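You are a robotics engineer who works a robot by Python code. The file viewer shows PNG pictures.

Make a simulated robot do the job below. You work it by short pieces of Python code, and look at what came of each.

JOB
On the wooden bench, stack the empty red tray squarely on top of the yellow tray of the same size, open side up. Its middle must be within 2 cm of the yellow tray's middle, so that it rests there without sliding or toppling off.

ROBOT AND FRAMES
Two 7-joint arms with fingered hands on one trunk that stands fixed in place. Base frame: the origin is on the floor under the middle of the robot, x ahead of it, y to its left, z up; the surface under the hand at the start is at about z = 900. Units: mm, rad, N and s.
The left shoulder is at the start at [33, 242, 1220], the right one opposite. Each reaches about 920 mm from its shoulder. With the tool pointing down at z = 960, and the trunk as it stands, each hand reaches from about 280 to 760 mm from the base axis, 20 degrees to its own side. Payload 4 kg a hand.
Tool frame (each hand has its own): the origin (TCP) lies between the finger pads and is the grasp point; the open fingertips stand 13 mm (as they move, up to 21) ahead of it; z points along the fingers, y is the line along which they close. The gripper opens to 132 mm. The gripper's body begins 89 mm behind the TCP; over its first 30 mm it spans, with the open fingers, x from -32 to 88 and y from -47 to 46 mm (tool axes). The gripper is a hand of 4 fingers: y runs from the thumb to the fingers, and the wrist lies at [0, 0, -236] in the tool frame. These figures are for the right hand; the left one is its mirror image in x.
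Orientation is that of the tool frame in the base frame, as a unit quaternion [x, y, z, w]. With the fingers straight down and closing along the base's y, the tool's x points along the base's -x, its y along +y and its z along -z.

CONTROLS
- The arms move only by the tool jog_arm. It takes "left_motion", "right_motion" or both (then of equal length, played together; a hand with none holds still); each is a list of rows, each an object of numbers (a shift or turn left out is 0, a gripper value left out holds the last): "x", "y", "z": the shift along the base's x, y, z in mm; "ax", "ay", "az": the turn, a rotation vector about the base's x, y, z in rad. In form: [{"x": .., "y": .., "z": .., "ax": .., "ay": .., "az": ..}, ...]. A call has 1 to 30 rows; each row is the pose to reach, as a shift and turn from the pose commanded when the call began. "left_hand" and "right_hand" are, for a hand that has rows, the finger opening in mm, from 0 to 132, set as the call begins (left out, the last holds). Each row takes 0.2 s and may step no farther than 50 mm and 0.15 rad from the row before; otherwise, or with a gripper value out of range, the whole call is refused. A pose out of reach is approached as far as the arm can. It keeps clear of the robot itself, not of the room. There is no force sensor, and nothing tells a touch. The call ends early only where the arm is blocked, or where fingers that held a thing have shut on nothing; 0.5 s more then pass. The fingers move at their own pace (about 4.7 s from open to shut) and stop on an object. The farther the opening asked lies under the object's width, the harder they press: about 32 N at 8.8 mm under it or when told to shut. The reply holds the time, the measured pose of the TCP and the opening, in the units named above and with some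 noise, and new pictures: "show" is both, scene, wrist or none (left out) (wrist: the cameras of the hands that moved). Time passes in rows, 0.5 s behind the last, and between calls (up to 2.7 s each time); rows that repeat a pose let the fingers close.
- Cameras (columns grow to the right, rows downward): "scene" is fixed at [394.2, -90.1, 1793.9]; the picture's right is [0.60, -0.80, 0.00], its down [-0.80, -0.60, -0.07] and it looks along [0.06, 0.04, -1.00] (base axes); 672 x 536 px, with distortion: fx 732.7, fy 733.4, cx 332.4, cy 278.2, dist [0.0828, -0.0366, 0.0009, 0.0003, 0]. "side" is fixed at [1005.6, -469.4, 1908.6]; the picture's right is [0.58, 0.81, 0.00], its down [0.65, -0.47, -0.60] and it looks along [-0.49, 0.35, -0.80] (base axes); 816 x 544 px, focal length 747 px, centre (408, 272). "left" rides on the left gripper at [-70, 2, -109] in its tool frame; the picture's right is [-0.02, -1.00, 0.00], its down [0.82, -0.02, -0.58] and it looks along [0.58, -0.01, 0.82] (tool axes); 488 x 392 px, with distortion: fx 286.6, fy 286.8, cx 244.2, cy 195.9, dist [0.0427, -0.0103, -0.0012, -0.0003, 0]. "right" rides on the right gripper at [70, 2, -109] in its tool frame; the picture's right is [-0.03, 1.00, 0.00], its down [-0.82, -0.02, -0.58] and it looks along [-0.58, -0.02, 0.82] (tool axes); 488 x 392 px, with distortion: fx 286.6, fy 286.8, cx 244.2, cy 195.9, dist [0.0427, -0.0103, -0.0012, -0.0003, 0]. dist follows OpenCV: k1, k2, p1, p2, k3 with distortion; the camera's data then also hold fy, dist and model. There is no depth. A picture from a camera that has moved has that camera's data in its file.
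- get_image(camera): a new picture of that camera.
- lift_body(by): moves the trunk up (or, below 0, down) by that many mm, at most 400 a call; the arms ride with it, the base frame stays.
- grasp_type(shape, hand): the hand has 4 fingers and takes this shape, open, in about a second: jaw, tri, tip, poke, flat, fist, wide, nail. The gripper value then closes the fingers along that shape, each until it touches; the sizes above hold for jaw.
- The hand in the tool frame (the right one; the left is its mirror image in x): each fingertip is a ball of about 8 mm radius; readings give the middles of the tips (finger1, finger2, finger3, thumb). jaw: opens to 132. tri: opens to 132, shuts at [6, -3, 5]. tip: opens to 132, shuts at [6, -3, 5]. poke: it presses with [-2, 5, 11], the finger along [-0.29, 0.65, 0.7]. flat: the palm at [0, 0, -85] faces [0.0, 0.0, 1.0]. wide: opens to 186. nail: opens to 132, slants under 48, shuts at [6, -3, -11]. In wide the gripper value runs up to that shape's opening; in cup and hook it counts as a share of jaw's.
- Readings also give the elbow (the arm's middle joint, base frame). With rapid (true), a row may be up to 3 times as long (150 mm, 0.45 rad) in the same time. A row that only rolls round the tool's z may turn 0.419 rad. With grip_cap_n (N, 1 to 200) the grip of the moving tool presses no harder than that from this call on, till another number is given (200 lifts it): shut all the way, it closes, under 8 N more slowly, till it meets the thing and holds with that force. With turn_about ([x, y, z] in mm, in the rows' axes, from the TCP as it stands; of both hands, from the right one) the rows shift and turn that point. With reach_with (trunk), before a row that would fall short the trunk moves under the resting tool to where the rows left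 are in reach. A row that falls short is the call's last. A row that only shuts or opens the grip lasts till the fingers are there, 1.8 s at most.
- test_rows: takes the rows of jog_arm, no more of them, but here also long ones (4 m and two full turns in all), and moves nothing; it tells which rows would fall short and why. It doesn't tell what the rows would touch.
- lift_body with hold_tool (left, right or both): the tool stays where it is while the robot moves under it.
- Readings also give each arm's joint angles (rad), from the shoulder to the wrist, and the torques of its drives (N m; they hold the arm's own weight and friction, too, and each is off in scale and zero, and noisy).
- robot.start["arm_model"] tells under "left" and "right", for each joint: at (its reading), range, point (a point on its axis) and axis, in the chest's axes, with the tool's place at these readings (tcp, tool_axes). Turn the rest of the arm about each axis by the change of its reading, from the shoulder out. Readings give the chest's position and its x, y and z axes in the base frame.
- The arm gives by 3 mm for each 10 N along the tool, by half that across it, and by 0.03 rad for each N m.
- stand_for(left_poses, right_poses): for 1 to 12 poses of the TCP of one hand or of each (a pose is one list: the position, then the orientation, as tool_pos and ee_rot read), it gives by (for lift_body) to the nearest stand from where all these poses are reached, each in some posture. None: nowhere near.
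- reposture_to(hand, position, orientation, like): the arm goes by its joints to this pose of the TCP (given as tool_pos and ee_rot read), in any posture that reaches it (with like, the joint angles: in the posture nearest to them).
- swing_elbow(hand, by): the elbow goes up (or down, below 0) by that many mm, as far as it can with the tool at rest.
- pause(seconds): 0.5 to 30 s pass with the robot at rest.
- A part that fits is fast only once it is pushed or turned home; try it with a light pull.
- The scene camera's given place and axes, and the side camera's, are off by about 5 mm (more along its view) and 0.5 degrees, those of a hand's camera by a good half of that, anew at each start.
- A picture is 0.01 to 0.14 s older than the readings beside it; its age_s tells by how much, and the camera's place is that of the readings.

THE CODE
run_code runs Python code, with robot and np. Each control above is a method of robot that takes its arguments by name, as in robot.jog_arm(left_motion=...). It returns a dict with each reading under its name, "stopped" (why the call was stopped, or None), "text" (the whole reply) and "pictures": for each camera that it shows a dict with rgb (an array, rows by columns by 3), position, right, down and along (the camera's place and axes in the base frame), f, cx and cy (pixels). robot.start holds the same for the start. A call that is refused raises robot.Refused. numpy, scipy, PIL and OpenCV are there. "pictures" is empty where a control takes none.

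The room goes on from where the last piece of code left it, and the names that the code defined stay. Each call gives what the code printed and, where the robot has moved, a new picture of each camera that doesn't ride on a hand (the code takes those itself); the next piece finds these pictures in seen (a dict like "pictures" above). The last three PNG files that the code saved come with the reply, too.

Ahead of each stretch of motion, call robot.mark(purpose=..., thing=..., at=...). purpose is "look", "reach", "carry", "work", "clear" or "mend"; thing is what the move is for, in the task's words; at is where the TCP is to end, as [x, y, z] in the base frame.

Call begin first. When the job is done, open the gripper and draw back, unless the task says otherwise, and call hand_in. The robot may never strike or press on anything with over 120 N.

Request:
begin()

```text
The code runs in /workdir/runs/start0.
t: 0.0
left_tool_pos: [559.2, 121.7, 1103.2]
left_ee_rot: [-0.001, 1.0, 0.0, 0.001]
left_width: 132.2
left_shape: jaw
left_fingertips: [[-18.0, 73.3, 5.5], [16.9, 73.9, 5.3], [17.7, -74.4, 4.9], [-17.8, -73.5, 5.1]]
left_joint angles: [1.604, 0.424, -1.192, 1.44, -1.637, 1.936, -0.569]
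left_joint torques: [22.09, 0.97, 7.24, 1.26, 0.07, -0.26, 0.31]
left_elbow: [367.1, 360.8, 1224.3]
right_tool_pos: [451.7, -301.9, 1169.3]
right_ee_rot: [0.0, 1.0, 0.0, -0.001]
right_width: 132.0
right_shape: jaw
right_fingertips: [[17.6, 73.8, 4.7], [-18.2, 73.6, 4.7], [-17.8, -73.8, 5.0], [18.5, -73.4, 5.3]]
right_joint angles: [1.763, 0.974, -1.206, 1.838, 1.792, -2.011, -0.642]
right_joint torques: [17.16, -0.84, 7.83, -0.79, 0.1, -0.04, 0.18]
right_elbow: [250.8, -518.2, 1261.3]
trunk travel left (down, up): [-446.0, 309.0]
chest position: [13.7, -0.2, 1218.5]
chest axes: [[0.9987, 0.0004, -0.05], [-0.0004, 1.0, 0.0], [0.05, 0.0, 0.9987]]
at 0 s; pictures: scene, side
```

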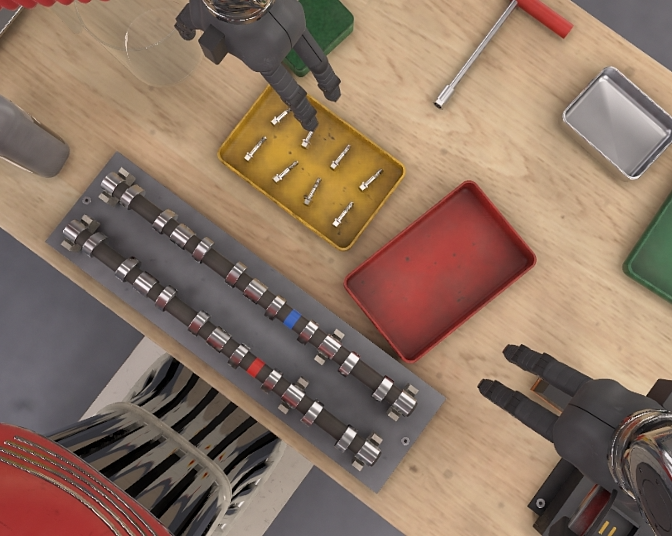

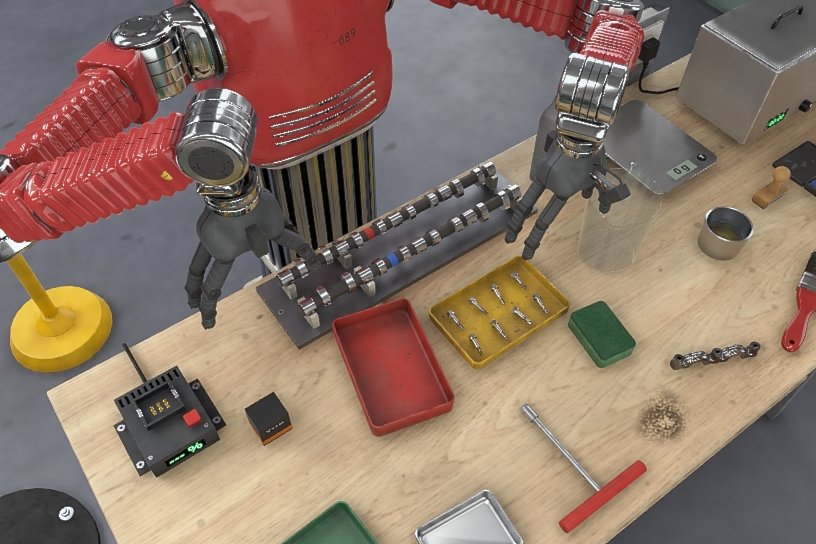

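```python
from PIL import Image
import cv2
print(robot.start.keys())
P=robot.start['pictures']
for k,v in P.items():
    print(k,{a:b for a,b in v.items() if a!='rgb'})
def crop(p,box,s,name):
    im=Image.fromarray(np.asarray(p['rgb']).astype(np.uint8)).crop(box)
    im=im.resize((im.width*s,im.height*s),Image.BICUBIC); im.save(name)
crop(P['scene'],(200,70,560,380),4,'a.png')
crop(P['side'],(310,240,590,450),5,'b.png')
print(robot.start['arm_model'])
```

```text
dict_keys(['stopped', 'text', 't', 'left_tool_pos', 'left_ee_rot', 'left_width', 'left_shape', 'left_fingertips', 'left_joint angles', 'left_joint torques', 'left_elbow', 'right_tool_pos', 'right_ee_rot', 'right_width', 'right_shape', 'right_fingertips', 'right_joint angles', 'right_joint torques', 'right_elbow', 'trunk travel left (down, up)', 'chest position', 'chest axes', 'pictures', 'arm_model'])
scene {'position': array([ 394.2,  -90.1, 1793.9]), 'right': array([ 0.6014, -0.7989,  0.    ]), 'down': array([-0.7968, -0.5998, -0.073 ]), 'along': array([ 0.0583,  0.0439, -0.9973]), 'f': 732.7, 'cx': 332.4, 'cy': 278.2, 'fy': 733.4, 'dist': array([ 0.0828, -0.0366,  0.0009,  0.0003,  0.    ]), 'model': 'radial', 'age_s': 0.083}
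right {'position': array([ 382.5, -300.6, 1279.6]), 'right': array([ 2.480e-02,  9.997e-01, -4.000e-04]), 'down': array([ 0.8165, -0.0201,  0.577 ]), 'along': array([ 0.5768, -0.0147, -0.8167]), 'f': 286.6, 'cx': 244.2, 'cy': 195.9, 'fy': 286.8, 'dist': array([ 0.0427, -0.0103, -0.0012, -0.0003,  0.    ]), 'model': 'radial', 'age_s': 0.04}
left {'position': array([ 629.8,  124.5, 1210.5]), 'right': array([ 2.510e-02, -9.996e-01, -1.000e-04]), 'down': array([-0.8166, -0.0205,  0.5767]), 'along': array([-0.5766, -0.0144, -0.8169]), 'f': 286.6, 'cx': 244.2, 'cy': 195.9, 'fy': 286.8, 'dist': array([ 0.0427, -0.0103, -0.0012, -0.0003,  0.    ]), 'model': 'radial', 'age_s': 0.023}
side {'position': array([1005.6, -469.4, 1908.6]), 'right': array([0.5841, 0.8117, 0.    ]), 'down': array([ 0.6466, -0.4653, -0.6045]), 'along': array([-0.4906,  0.3531, -0.7966]), 'f': 747.3, 'cx': 408.0, 'cy': 272.0, 'age_s': 0.109}
{'left': {'at': [1.60361, 0.42429, -1.19258, 1.44025, -1.63747, 1.93644, -0.56915], 'range': [[-1.15192, 2.96706], [-0.40143, 2.56563], [-2.56563, 2.56563], [0.03491, 2.51327], [-2.86234, 2.86234], [-2.00713, 2.00713], [-3.00197, 3.00197]], 'point': [[18.8, 170.4, 1.5], [18.8, 242.4, 1.5], [115.4, 286.1, 4.7], [352.3, 361.8, 24.1], [429.3, 295.7, 63.5], [537.0, 121.2, 148.4], [539.8, 121.2, 93.5]], 'axis': [[0.0, -1.0, 0.0], [-0.0337, 0.0, 0.9994], [-0.9108, -0.4116, -0.0307], [0.1832, -0.3365, -0.9237], [-0.4853, 0.7862, -0.3827], [0.8408, 0.5396, 0.0424], [-0.0505, 0.0002, 0.9987]], 'slides': [False, False, False, False, False, False, False], 'tcp': [548.9, 121.2, -87.6], 'tool_axes': [[-0.9987, -0.0008, -0.0505], [-0.0008, 1.0, -0.0002], [0.0505, -0.0002, -0.9987]]}, 'right': {'at': [1.76348, 0.9732, -1.2062, 1.83713, 1.79315, -2.01097, -0.6428], 'range': [[-1.15192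, 2.96706], [-0.40143, 2.56563], [-2.56563, 2.56563], [0.03491, 2.51327], [-2.86234, 2.86234], [-2.00713, 2.00713], [-3.00197, 3.00197]], 'point': [[18.8, -170.4, 1.5], [18.8, -242.4, 1.5], [77.3, -330.1, 13.0], [235.3, -518.5, 55.1], [311.6, -463.1, 109.7], [426.9, -302.2, 210.1], [429.7, -302.2, 155.2]], 'axis': [[0.0, -1.0, 0.0], [0.1925, 0.0, -0.9813], [0.5522, -0.8267, 0.1083], [-0.4691, -0.2006, 0.8601], [0.5196, 0.7247, 0.4525], [0.7999, -0.5987, 0.0403], [0.0501, -0.0003, -0.9987]], 'slides': [False, False, False, False, False, False, False], 'tcp': [438.7, -302.3, -25.9], 'tool_axes': [[-0.9987, -0.001, -0.0501], [-0.0009, 1.0, -0.0003], [0.0501, -0.0003, -0.9987]]}}
at 0 s; pictures: a.png, b.png
```

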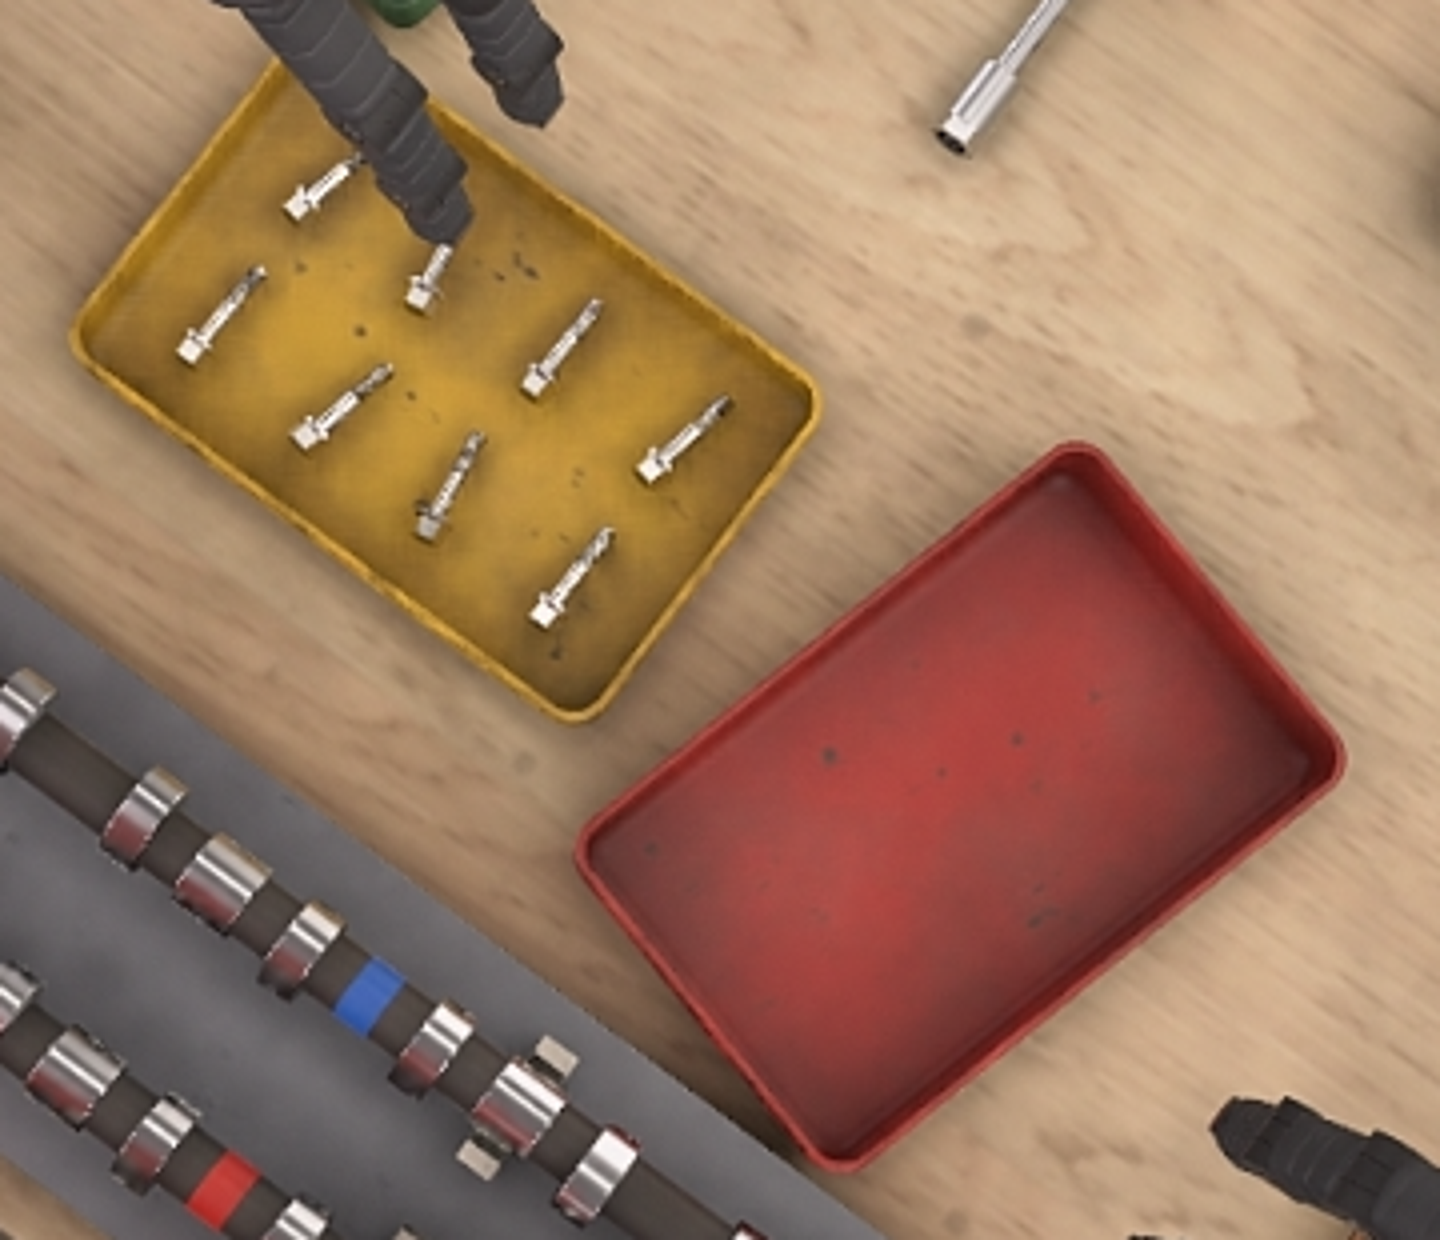

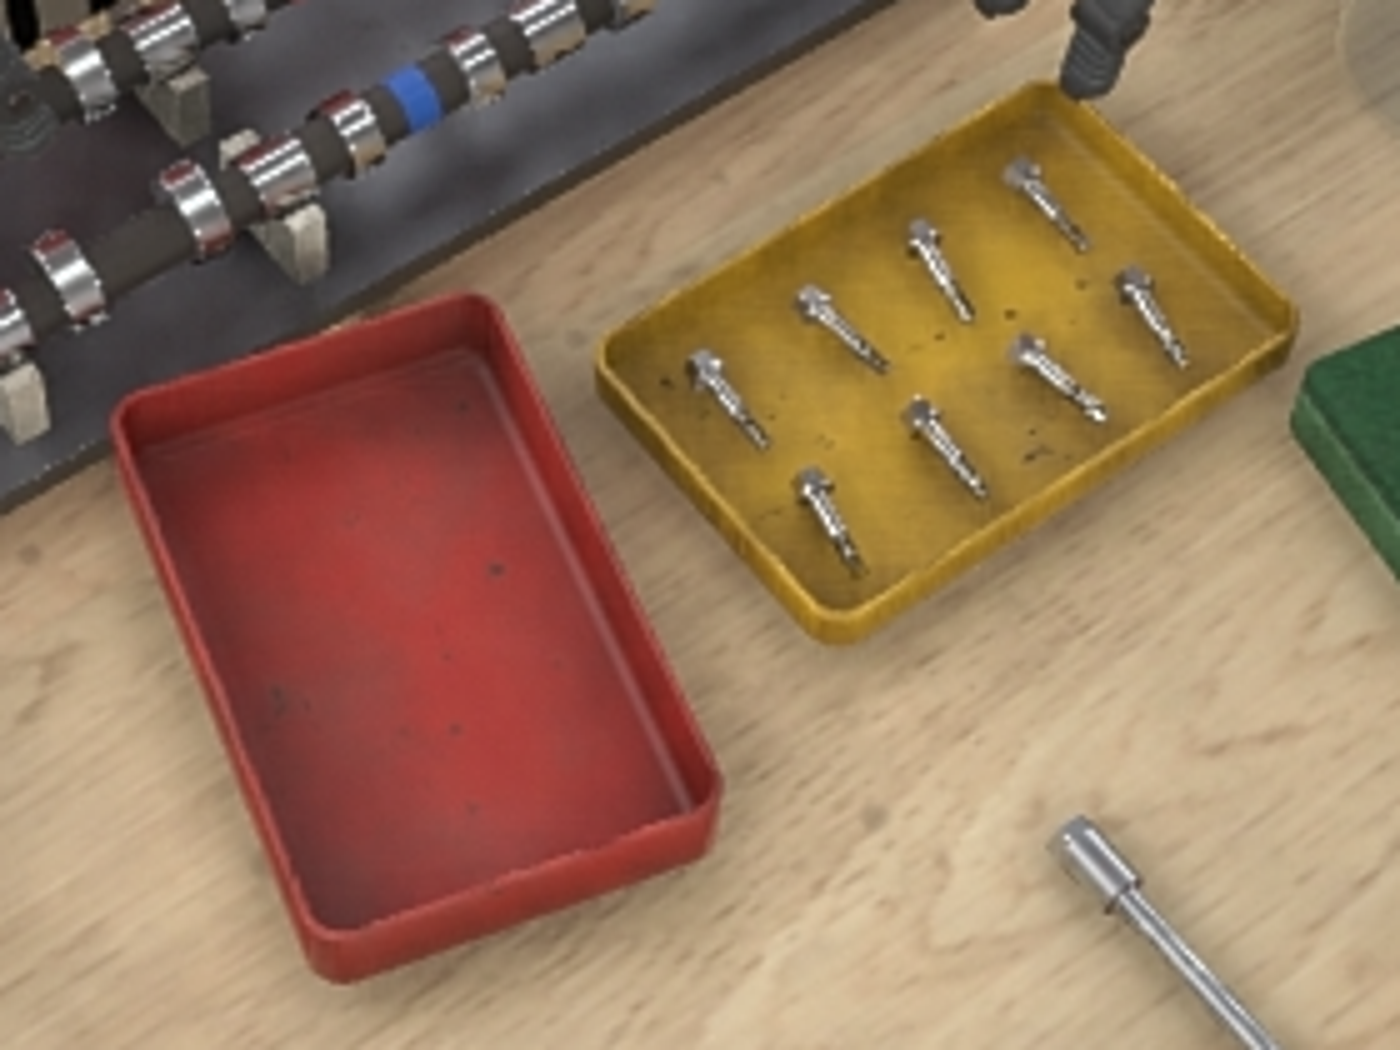

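```python
def K(p): return np.array([[p['f'],0,p['cx']],[0,p.get('fy',p['f']),p['cy']],[0,0,1.]])
def D(p): return np.array(p.get('dist',np.zeros(5)),float)
def Rm(p): return np.array([p['right'],p['down'],p['along']])
def ray(p,uv):
    n=cv2.undistortPoints(np.array([[uv]],float),K(p),D(p))[0,0]
    d=Rm(p).T@np.array([n[0],n[1],1]); return np.array(p['position']),d/np.linalg.norm(d)
def onz(p,uv,z):
    o,d=ray(p,uv); return o+d*(z-o[2])/d[2]
def proj(p,X):
    X=np.atleast_2d(np.array(X,float)); c=(X-p['position'])@Rm(p).T
    return cv2.projectPoints(c,np.zeros(3),np.zeros(3),K(p),D(p))[0][:,0]
def tri(*obs):
    A=np.zeros((3,3));b=np.zeros(3);rs=[ray(p,uv) for p,uv in obs]
    for o,d in rs:
        M=np.eye(3)-np.outer(d,d);A+=M;b+=M@o
    X=np.linalg.solve(A,b)
    return X,[np.linalg.norm(np.cross(X-o,d)) for o,d in rs]
np.set_printoptions(precision=2,suppress=True)
sc=lambda u,v:(200+(u+.5)/4-.5,70+(v+.5)/4-.5)
sd=lambda u,v:(310+(u+.5)/5-.5,240+(v+.5)/5-.5)
for n,a,b in [('r near-left',(582,857),(484,299)),('r far-left',(1077,447),(715,801)),('r far-right',(1341,760),(322,936)),('r near-right',(843,1167),(119,407)),
 ('y near-left',(77,340),(1042,86)),('y near-right',(578,717),(601,357)),('y far-right',(818,405),(836,621))]:
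    print(n,*tri((P['scene'],sc(*a)),(P['side'],sd(*b))))
for n,a,b in [('red spot',(829,756),(496,570)),('red spot2',(1017,739),(456,729)),('y spot',(360,331),(1010,314)),('knot',(975,325),(874,817))]:
    print(n,*tri((P['scene'],sc(*a)),(P['side'],sd(*b))))
crop(P['left'],(0,0,488,392),2,'a.png');crop(P['right'],(0,0,488,392),2,'b.png')
```

```text
r near-left [447.59 -69.3  931.54] [np.float64(1.3286419333084398), np.float64(1.3286419333085135)]
r far-left [ 632.22 -115.76  930.27] [np.float64(4.0367376209171235), np.float64(4.036737620917035)]
r far-right [ 602.44 -232.79  932.97] [np.float64(4.680099007168031), np.float64(4.680099007168064)]
r near-right [ 419.53 -185.87  937.56] [np.float64(3.6659452860102255), np.float64(3.6659452860102655)]
y near-left [480.04 143.48 919.21] [np.float64(4.713433216865387), np.float64(4.713433216865319)]
y near-right [480.49 -44.37 917.04] [np.float64(3.308075242708833), np.float64(3.3080752427087607)]
y far-right [600.04 -45.   917.52] [np.float64(2.76732246728161), np.float64(2.7673224672814696)]
red spot [ 518.2  -112.38  902.27] [np.float64(3.8117389035169382), np.float64(3.8117389035168685)]
red spot2 [ 556.68 -155.01  902.62] [np.float64(3.851264791643886), np.float64(3.8512647916438523)]
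y spot [537.    81.62 902.02] [np.float64(3.5446963814541874), np.float64(3.5446963814541848)]
knot [652.43 -69.13 899.56] [np.float64(4.263034471977634), np.float64(4.263034471977764)]
at 0 s; pictures: a.png, b.png
```

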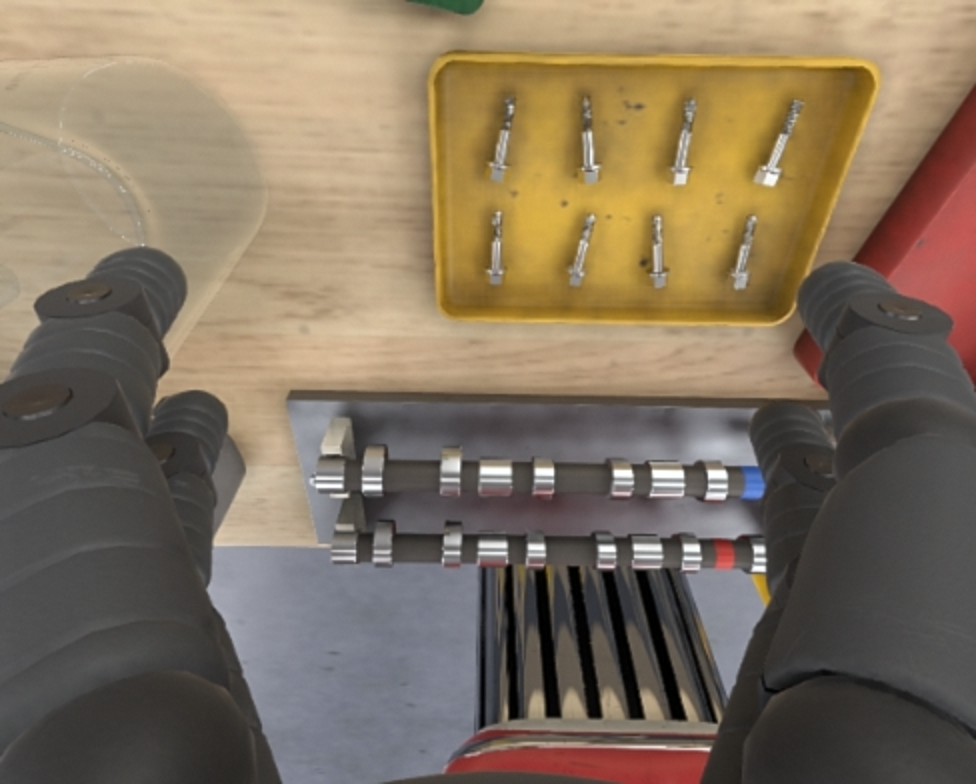

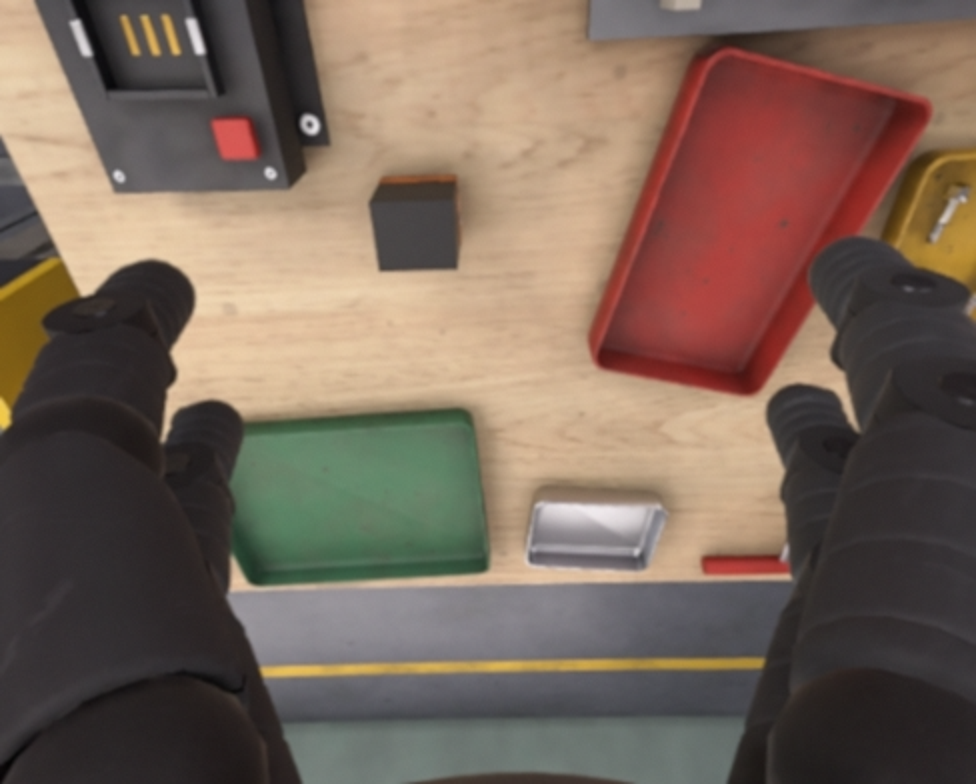

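```python
from scipy.spatial.transform import Rotation as Rot
from scipy.optimize import least_squares
from scipy.ndimage import map_coordinates
def rr(cx,cy,th,L,W,r,z,n=20,nc=6):
    pts=[];nr=[]
    for k,(sx,sy) in enumerate([(1,1),(-1,1),(-1,-1),(1,-1)]):
        c=np.array([sx*(L/2-r),sy*(W/2-r)])
        for a in np.linspace(k*np.pi/2,(k+1)*np.pi/2,nc):
            d=np.array([np.cos(a),np.sin(a)]);pts.append(c+r*d);nr.append(d)
        sx2,sy2=[(1,1),(-1,1),(-1,-1),(1,-1)][(k+1)%4]
        c2=np.array([sx2*(L/2-r),sy2*(W/2-r)])
        for t in np.linspace(0,1,n+2)[1:-1]:
            pts.append(c+(c2-c)*t+r*d);nr.append(d)
    R2=np.array([[np.cos(th),-np.sin(th)],[np.sin(th),np.cos(th)]])
    pts=np.array(pts)@R2.T+[cx,cy];nr=np.array(nr)@R2.T
    return np.c_[pts,np.full(len(pts),z)],np.c_[nr,np.zeros(len(nr))]
def overlay(p,curves,box,s,name):
    im=Image.fromarray(np.asarray(p['rgb']).astype(np.uint8)).crop(box)
    im=np.array(im.resize((im.width*s,im.height*s),Image.BICUBIC))
    for X,col in curves:
        uv=(proj(p,X)-box[:2]+.5)*s-.5
        for q in uv:
            if np.all(np.abs(q)<1e4): cv2.circle(im,(int(round(q[0])),int(round(q[1]))),1,col,-1)
    Image.fromarray(im).save(name)
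red=[525.5,-151,np.radians(-14.3),198,129,10,934]
yel=[540.2,49.3,np.radians(90),198,129,10,918]
cur=[(rr(*red)[0],(0,255,255)),(rr(*yel)[0],(0,0,255))]
overlay(P['scene'],cur,(200,70,560,380),4,'a.png')
overlay(P['left'],cur,(200,10,488,210),5,'b.png')
overlay(P['right'],cur,(280,10,488,210),5,'c.png')
for k in ['left','right']:
    p0=np.array(robot.start[k+'_tool_pos'])
    for fin in (-90,90):
        rows=[]
        for pos,yaw in [((526,-151,975),-14.3),((526,-151,915),-14.3),((526,-151,965),-14.3),((540,49,965),fin),((540,49,933),fin),((540,49,1050),fin)]:
            d=np.array(pos)-p0; rows.append(dict(x=d[0],y=d[1],z=d[2],az=np.radians(yaw)))
        print(k,fin,robot.test_rows(**{k+'_motion':rows})['text'])
```

```text
left -90 every row is in reach
left fingertips at the last pose, as now bent (base frame): [[613.0, 31.0, 1046.0], [613.0, 67.0, 1046.0], [465.0, 66.0, 1046.0], [465.0, 30.0, 1046.0]]
left 90 every row is in reach
left fingertips at the last pose, as now bent (base frame): [[465.0, 66.0, 1046.0], [465.0, 30.0, 1046.0], [613.0, 31.0, 1046.0], [613.0, 67.0, 1046.0]]
right -90 right hand would fall short: row 4, 5, 6 (row 4: the arm would meet the other arm; short by 35.0 mm and 0.227 rad; the last pose is in reach with the trunk moved by -150.0 mm; with reach_with the robot looks for a place from which the rows are in reach)
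right fingertips at the last pose, as now bent (base frame): [[613.0, 67.0, 1047.0], [613.0, 31.0, 1047.0], [465.0, 31.0, 1047.0], [465.0, 67.0, 1047.0]]
right 90 right hand would fall short: row 4, 5, 6 (row 4: the arm would meet the other arm; short by 34.0 mm and 0.314 rad; the last pose is in reach with the trunk moved by -100.0 mm; with reach_with the robot looks for a place from which the rows are in reach)
right fingertips at the last pose, as now bent (base frame): [[465.0, 31.0, 1047.0], [465.0, 67.0, 1047.0], [613.0, 67.0, 1047.0], [613.0, 31.0, 1047.0]]
at 0 s; pictures: scene, side, a.png, b.png, c.png
```

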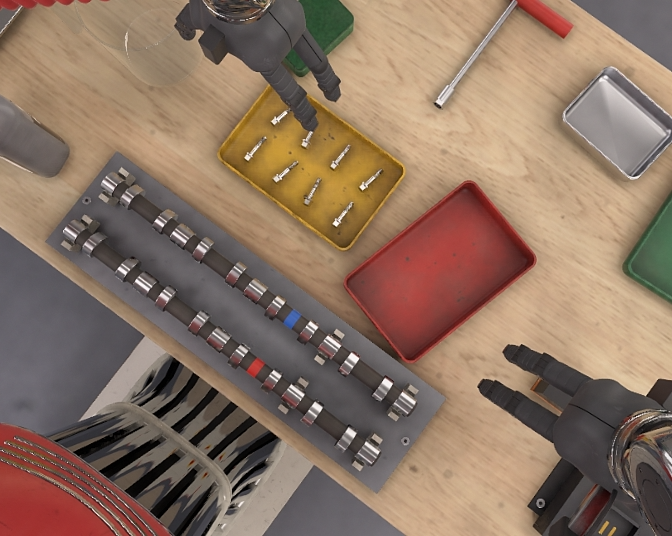

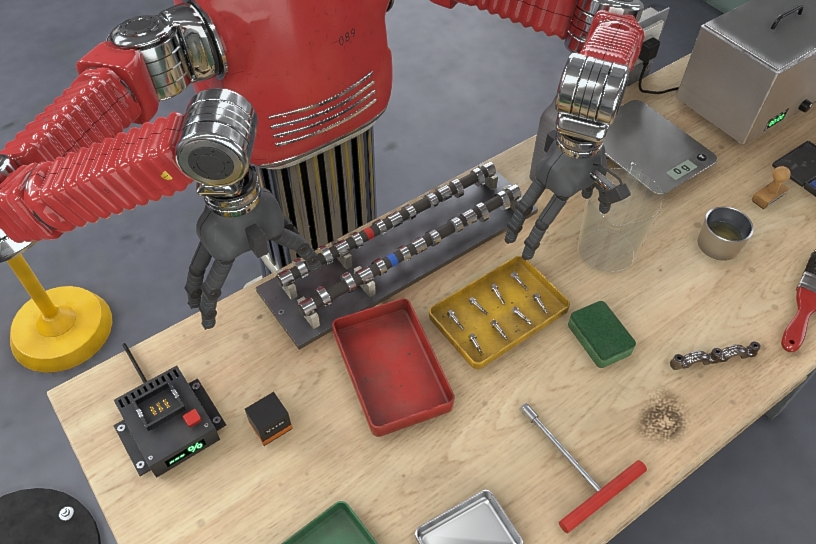

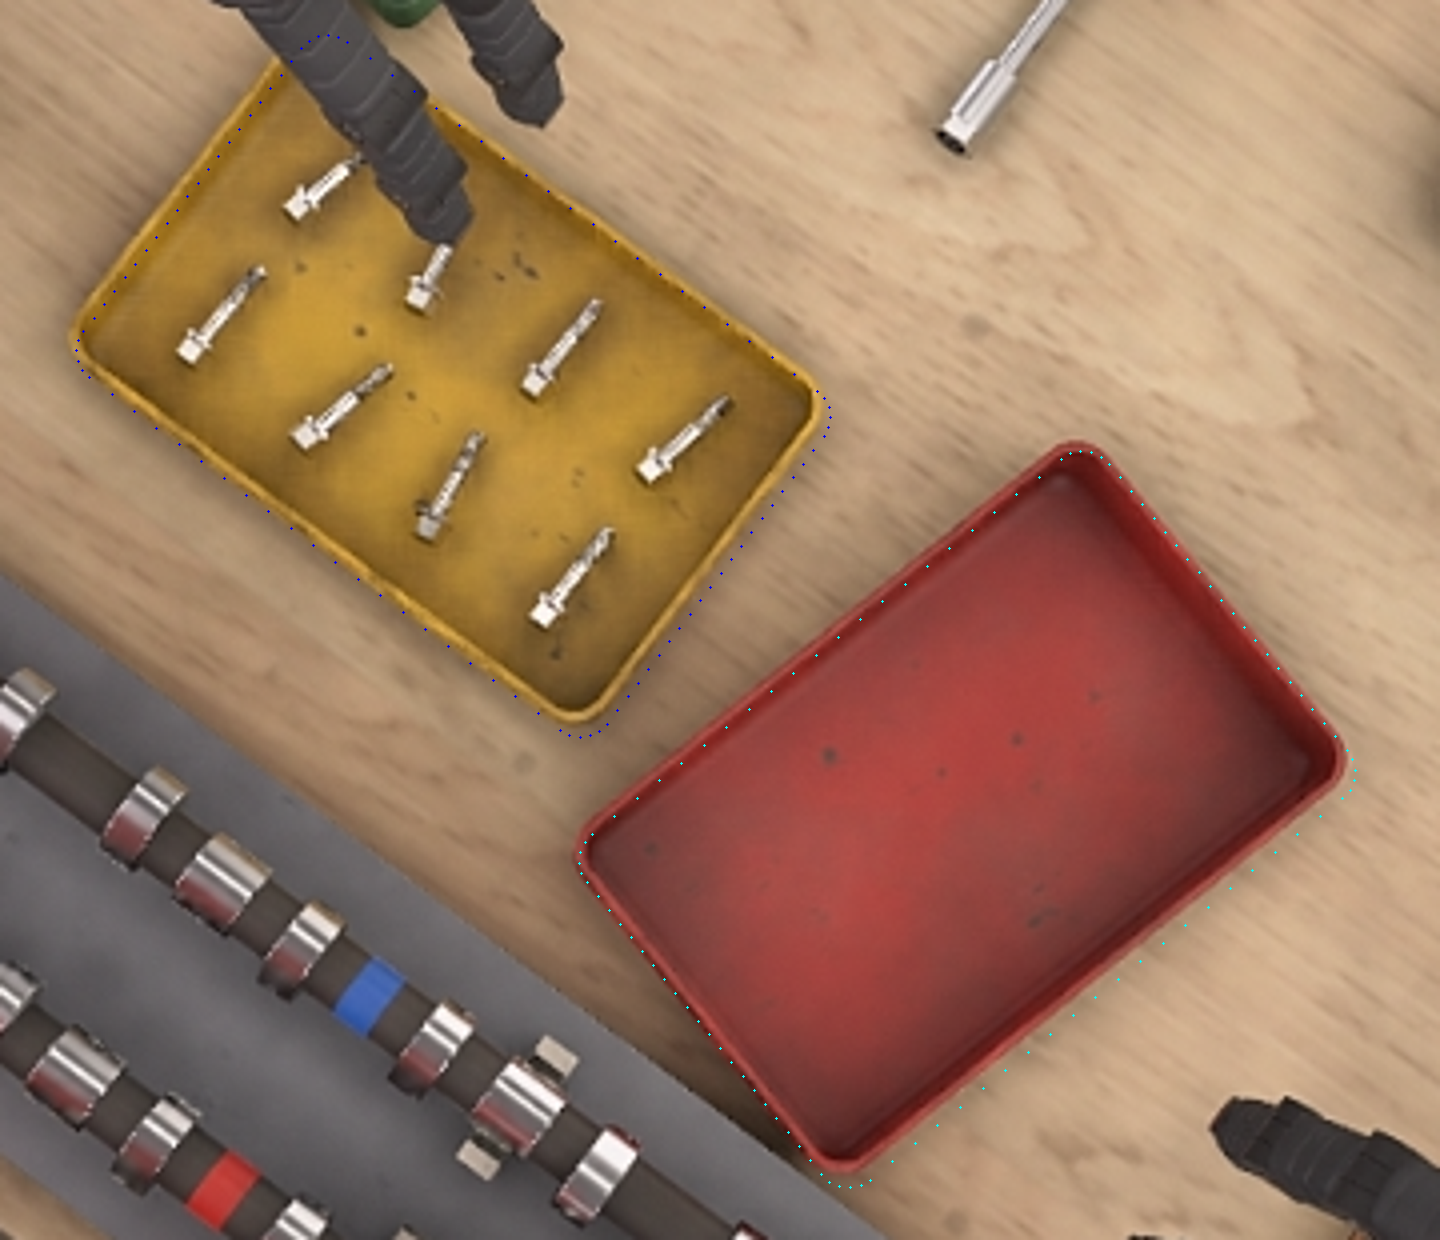

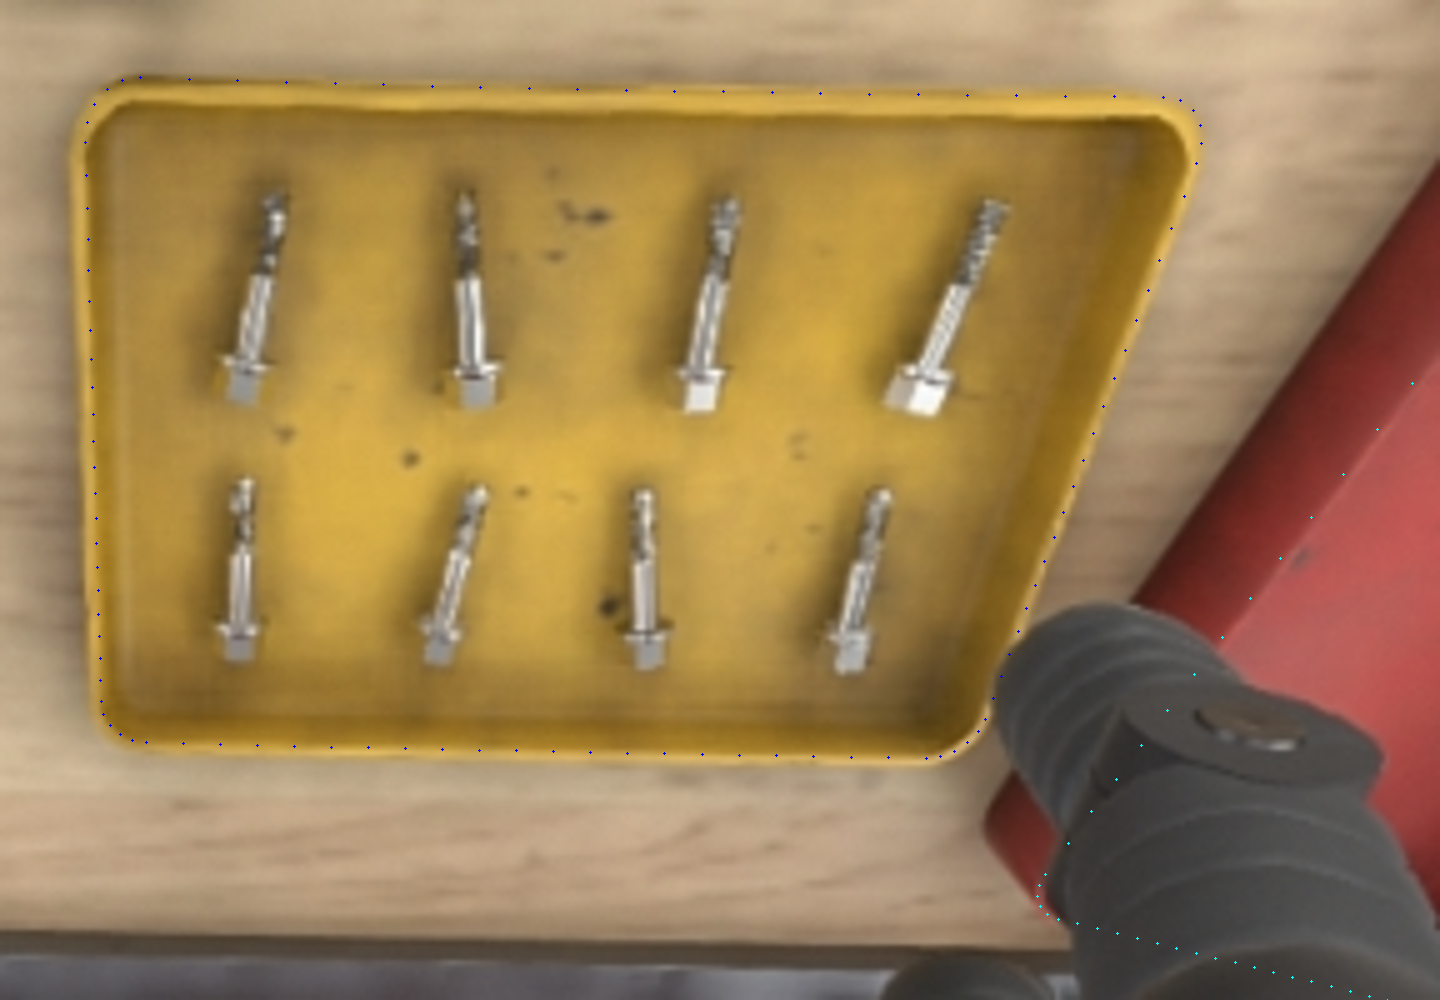

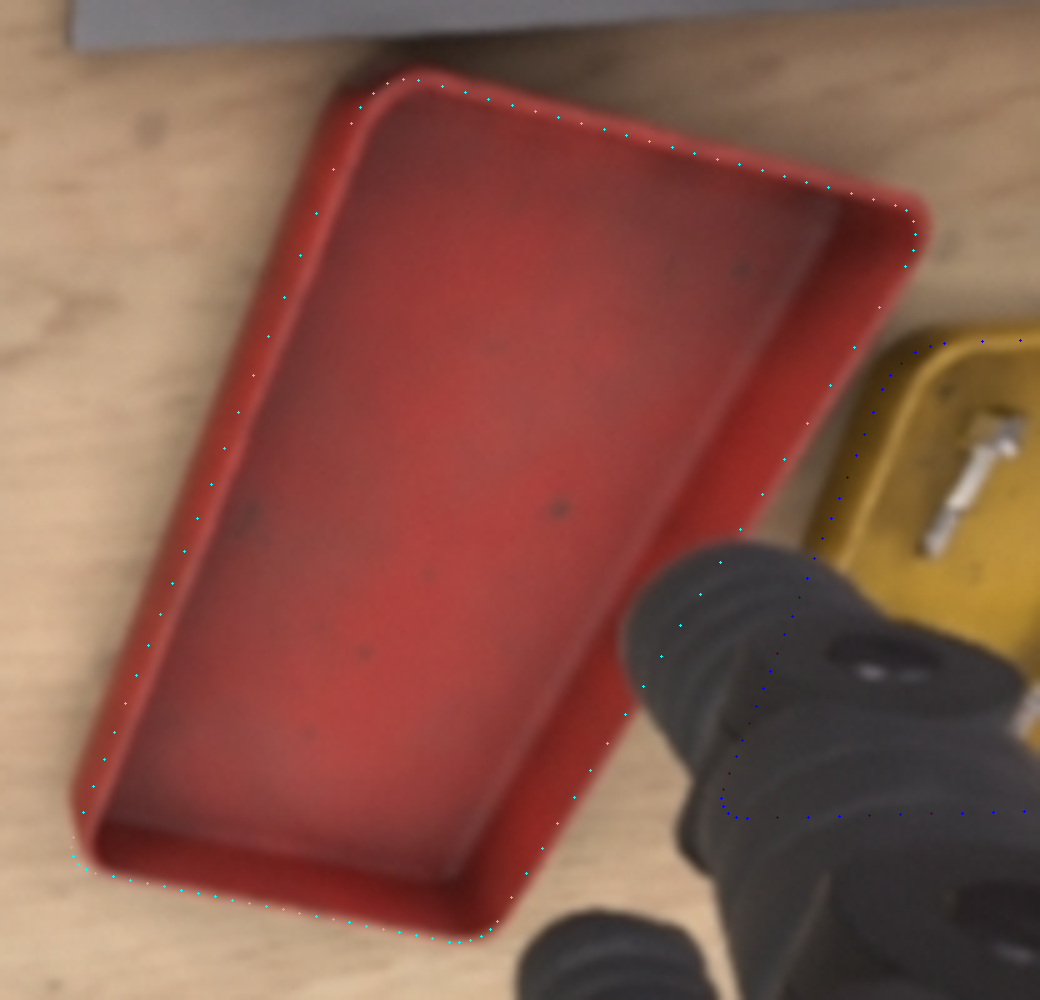

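```python
from scipy.spatial import ConvexHull
def corr(p,e):
    # e: shift (camera axes, mm), turn (camera axes, rad)
    q=dict(p);R=Rm(p)
    u,_,vt=np.linalg.svd(R);R=u@vt
    q['position']=np.array(p['position'])+R.T@e[:3]
    R2=(R.T@Rot.from_rotvec(e[3:]).as_matrix()).T
    q['right'],q['down'],q['along']=R2;return q
def sil(p,cx,cy,th,L,W,r,zt,zb):
    X=np.r_[rr(cx,cy,th,L,W,r,zt,8,6)[0],rr(cx,cy,th,L,W,r,zb,8,6)[0]]
    c=(X-p['position'])@Rm(p).T; n=c[:,:2]/c[:,2:]
    return ConvexHull(n)
def und(p,uv): return cv2.undistortPoints(np.array(uv,float).reshape(-1,1,2),K(p),D(p))[:,0]
def dis(p,n): return cv2.projectPoints(np.c_[n,np.ones(len(n))],np.zeros(3),np.zeros(3),K(p),D(p))[0][:,0]
def edges(p,par,kind,rng=7,step=3):
    h=sil(p,*par);V=h.points[h.vertices];V=np.r_[V,V[:1]]
    s=np.r_[0,np.cumsum(np.linalg.norm(np.diff(V,axis=0),axis=1))]
    t=np.arange(0,s[-1],step/p['f']);N=np.c_[np.interp(t,s,V[:,0]),np.interp(t,s,V[:,1])]
    uv=dis(p,N);T=np.roll(uv,-1,0)-np.roll(uv,1,0);T/=np.linalg.norm(T,axis=1)[:,None];nn=np.c_[T[:,1],-T[:,0]]
    im=np.asarray(p['rgb']).astype(float);H,Wd=im.shape[:2];out=[]
    ts=np.arange(-rng-4,rng+4.01,.25)
    for q,n,nq in zip(uv,nn,N):
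        if np.linalg.norm(nq)>1.15: continue
        xy=q+ts[:,None]*n
        if xy.min()<0 or xy[:,0].max()>Wd-1 or xy[:,1].max()>H-1: continue
        c=np.array([map_coordinates(im[...,k],[xy[:,1],xy[:,0]],order=1) for k in range(3)]).T
        if kind=='r': m=c[:,1]/(c[:,0]+1)<.56
        else: m=(c[:,2]/(c[:,0]+1)<.47)&(c[:,1]/(c[:,0]+1)>.62)
        idx=np.where(m[:-14])[0]
        if len(idx)==0 or idx[-1]<10 or m[-15]: continue
        i=idx[-1];o=c[i+12]
        if not(o[0]>120 and .5<o[2]/o[0]<.83 and o[1]/o[0]>.7): continue
        ch=c[:,1] if kind=='r' else c[:,2]
        g=np.convolve(np.gradient(ch),np.ones(3)/3,'same')
        j=i-5+np.argmax(g[i-5:i+7]);w=np.clip(g[j-5:j+6]-.4*g[j],0,None)
        if w.sum()<=0: continue
        out.append(q+n*(w@ts[j-5:j+6])/w.sum())
    return np.array(out)
E={}
for k in P:
    E[k,'r']=edges(P[k],red+[900],'r');E[k,'y']=edges(P[k],yel+[900],'y')
    print(k,len(E[k,'r']),len(E[k,'y']))
lf=lambda u,v:(200+(u+.5)/5-.5,10+(v+.5)/5-.5)
rt=lambda u,v:(280+(u+.5)/5-.5,10+(v+.5)/5-.5)
feats=[dict(scene=sc(829,756),side=sd(496,570),right=rt(559,509)),dict(scene=sc(1017,739),side=sd(456,729),right=rt(364,653)),
 dict(scene=sc(360,331),side=sd(1010,314),left=lf(410,459)),dict(scene=sc(410,396),side=sd(940,337),left=lf(521,492)),dict(scene=sc(300,267),side=sd(1081,284),left=lf(286,434)),
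 dict(scene=sc(556,654),side=sd(667,383),right=rt(946,391)),dict(scene=sc(652,848),side=sd(463,406),right=rt(740,270))]
cams=['scene','side','left','right']
sig={'scene':[3,3,5]+[.006]*3,'side':[3,3,5]+[.006]*3,'left':[1.8,1.8,3]+[.004]*3,'right':[1.8,1.8,3]+[.004]*3}
def sd_(p,par,uv):
    h=sil(p,*par);n=und(p,uv)
    return (n@h.equations[:,:2].T+h.equations[:,2]).max(1)*p['f']
def res(x):
    r=[];C={k:corr(P[k],x[15+6*i:21+6*i]) for i,k in enumerate(cams)}
    for i,k in enumerate(cams):
        r+=list(x[15+6*i:21+6*i]/sig[k])
        for kind,par in (('r',x[:7]),('y',x[7:14])):
            if len(E[k,kind]):
                d=sd_(C[k],list(par)+[x[14]],E[k,kind])/.7
                r+=list(np.sign(d)*np.sqrt(np.log1p(d*d)))
    for j,f in enumerate(feats):
        X=np.r_[x[39+2*j:41+2*j],x[14]+2.5]
        for k,uv in f.items(): r+=list((proj(C[k],X)[0]-uv)/.3)
    r.append((x[14]-900)/3)
    return np.array(r)
x0=np.r_[red,yel,900,np.zeros(24),np.ravel([onz(P['scene'],f['scene'],902)[:2] for f in feats])]
so=least_squares(res,x0,x_scale='jac');x=so.x
print('red',x[:7],np.degrees(x[2]));print('yel',x[7:14],np.degrees(x[9]),'bench',x[14])
for i,k in enumerate(cams): print(k,x[15+6*i:18+6*i],np.degrees(x[18+6*i:21+6*i]))
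print(np.sqrt(np.diag(np.linalg.inv(so.jac.T@so.jac)))[:15],np.std(so.fun))
CE={k:x[15+6*i:21+6*i].copy() for i,k in enumerate(cams)};X0=x.copy()
cur=[(rr(*x[:7])[0],(0,255,255)),(rr(*x[7:14])[0],(0,0,255)),(rr(*x[:6],x[14])[0],(0,255,0)),(rr(*x[7:13],x[14])[0],(0,255,0))]
overlay(corr(P['side'],CE['side']),cur,(310,240,590,450),5,'a.png')
```

```text
scene 148 162
right 113 8
left 35 207
side 108 116
red [ 524.44 -146.87   -0.25  197.8   128.32   11.08  934.7 ] -14.400293152581359
yel [538.82  54.67   1.57 200.92 128.17  12.36 916.95] 90.15897469640225 bench 902.4288756539479
scene [0.73 3.33 0.2 ] [ 0.1  -0.17  0.04]
side [ 3.71  1.04 -3.08] [ 0.22  0.1  -0.22]
left [-0.27  0.    1.4 ] [-0.04 -0.4  -0.17]
right [-0.11 -0.36  0.81] [0.1  0.13 0.39]
[1.61 1.34 0.   0.78 0.48 0.57 1.87 1.62 1.46 0.   0.75 0.48 0.51 1.88
 1.89] 0.6578000675952929
at 0 s; pictures: a.png
```

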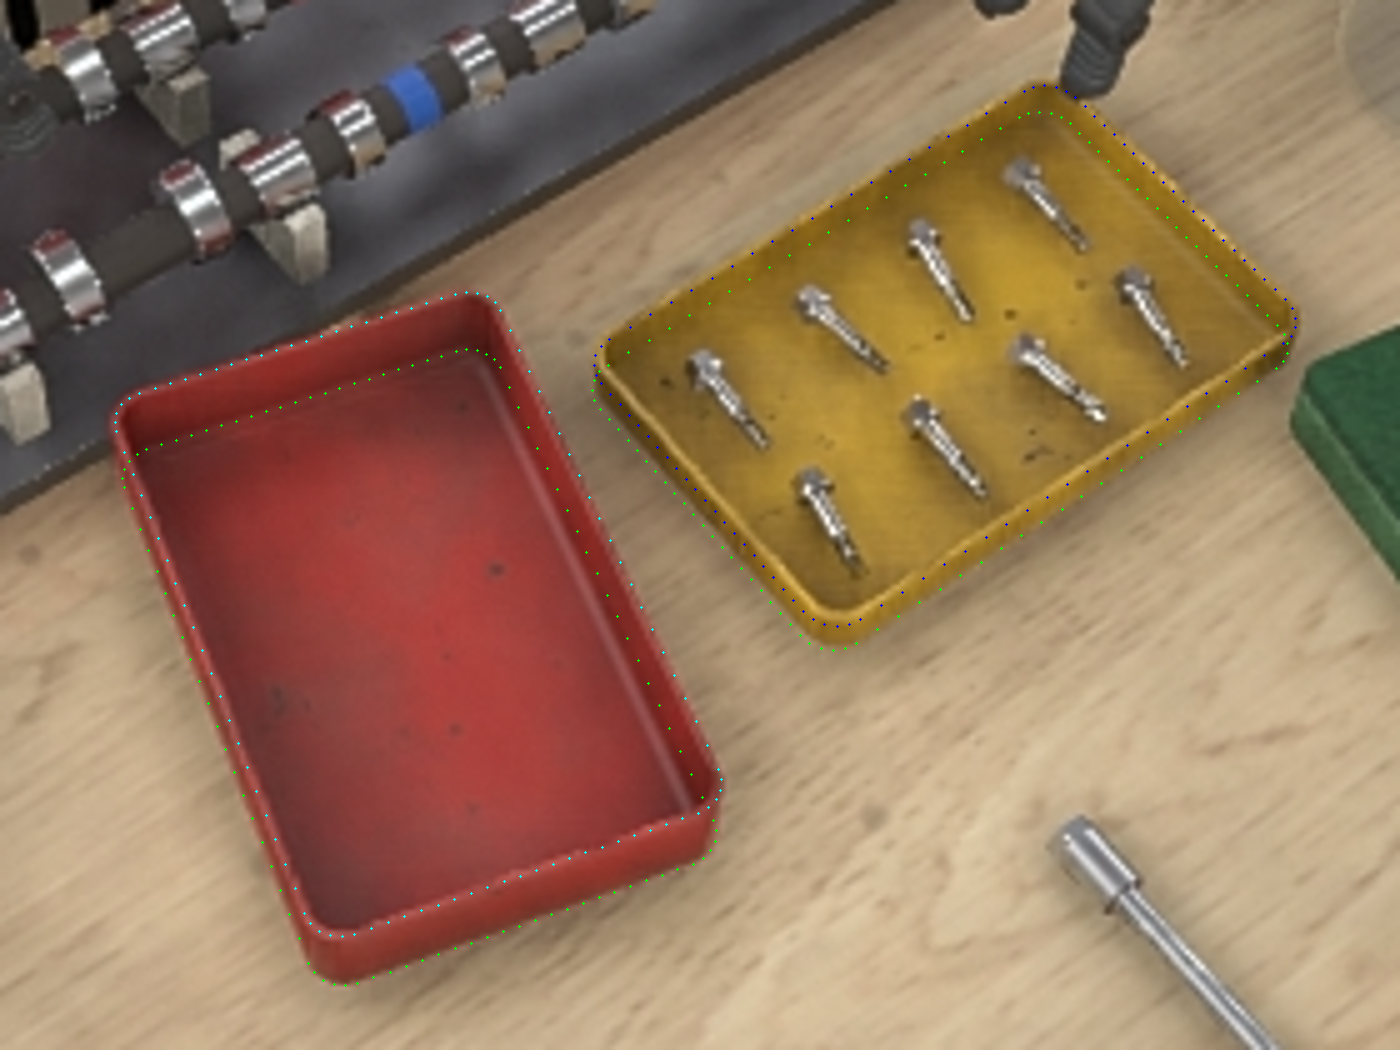

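```python
crop(P['side'],(480,90,700,290),6,'a.png');crop(P['side'],(170,180,340,340),7,'b.png')
print('cam blue',tri((P['scene'],sc(368,998)),(P['side'],sd(412,100))))
print('support',tri((P['scene'],sc(556,1057)),(P['side'],sd(305,215))))
print('beaker foot',onz(P['side'],(607,251),902),onz(P['side'],(607,270),902),onz(P['scene'],(163,51),902))
print('sponge',[onz(P['side'],u,922) for u in [(570,315),(600,301),(636,343),(604,360)]])
```

```text
cam blue (array([376.25, -45.67, 943.27]), [np.float64(2.5608210764306754), np.float64(2.560821076430728)])
support (array([395.04, -99.95, 943.27]), [np.float64(3.2061832768752527), np.float64(3.2061832768753065)])
beaker foot [549.53 282.47 902.  ] [579.16 252.96 902.  ] [545.19 285.56 902.  ]
sponge [array([617.82, 126.66, 922.  ]), array([626.1 , 184.58, 922.  ]), array([715.69, 173.53, 922.  ]), array([708.57, 111.79, 922.  ])]
at 0 s; pictures: a.png, b.png
```

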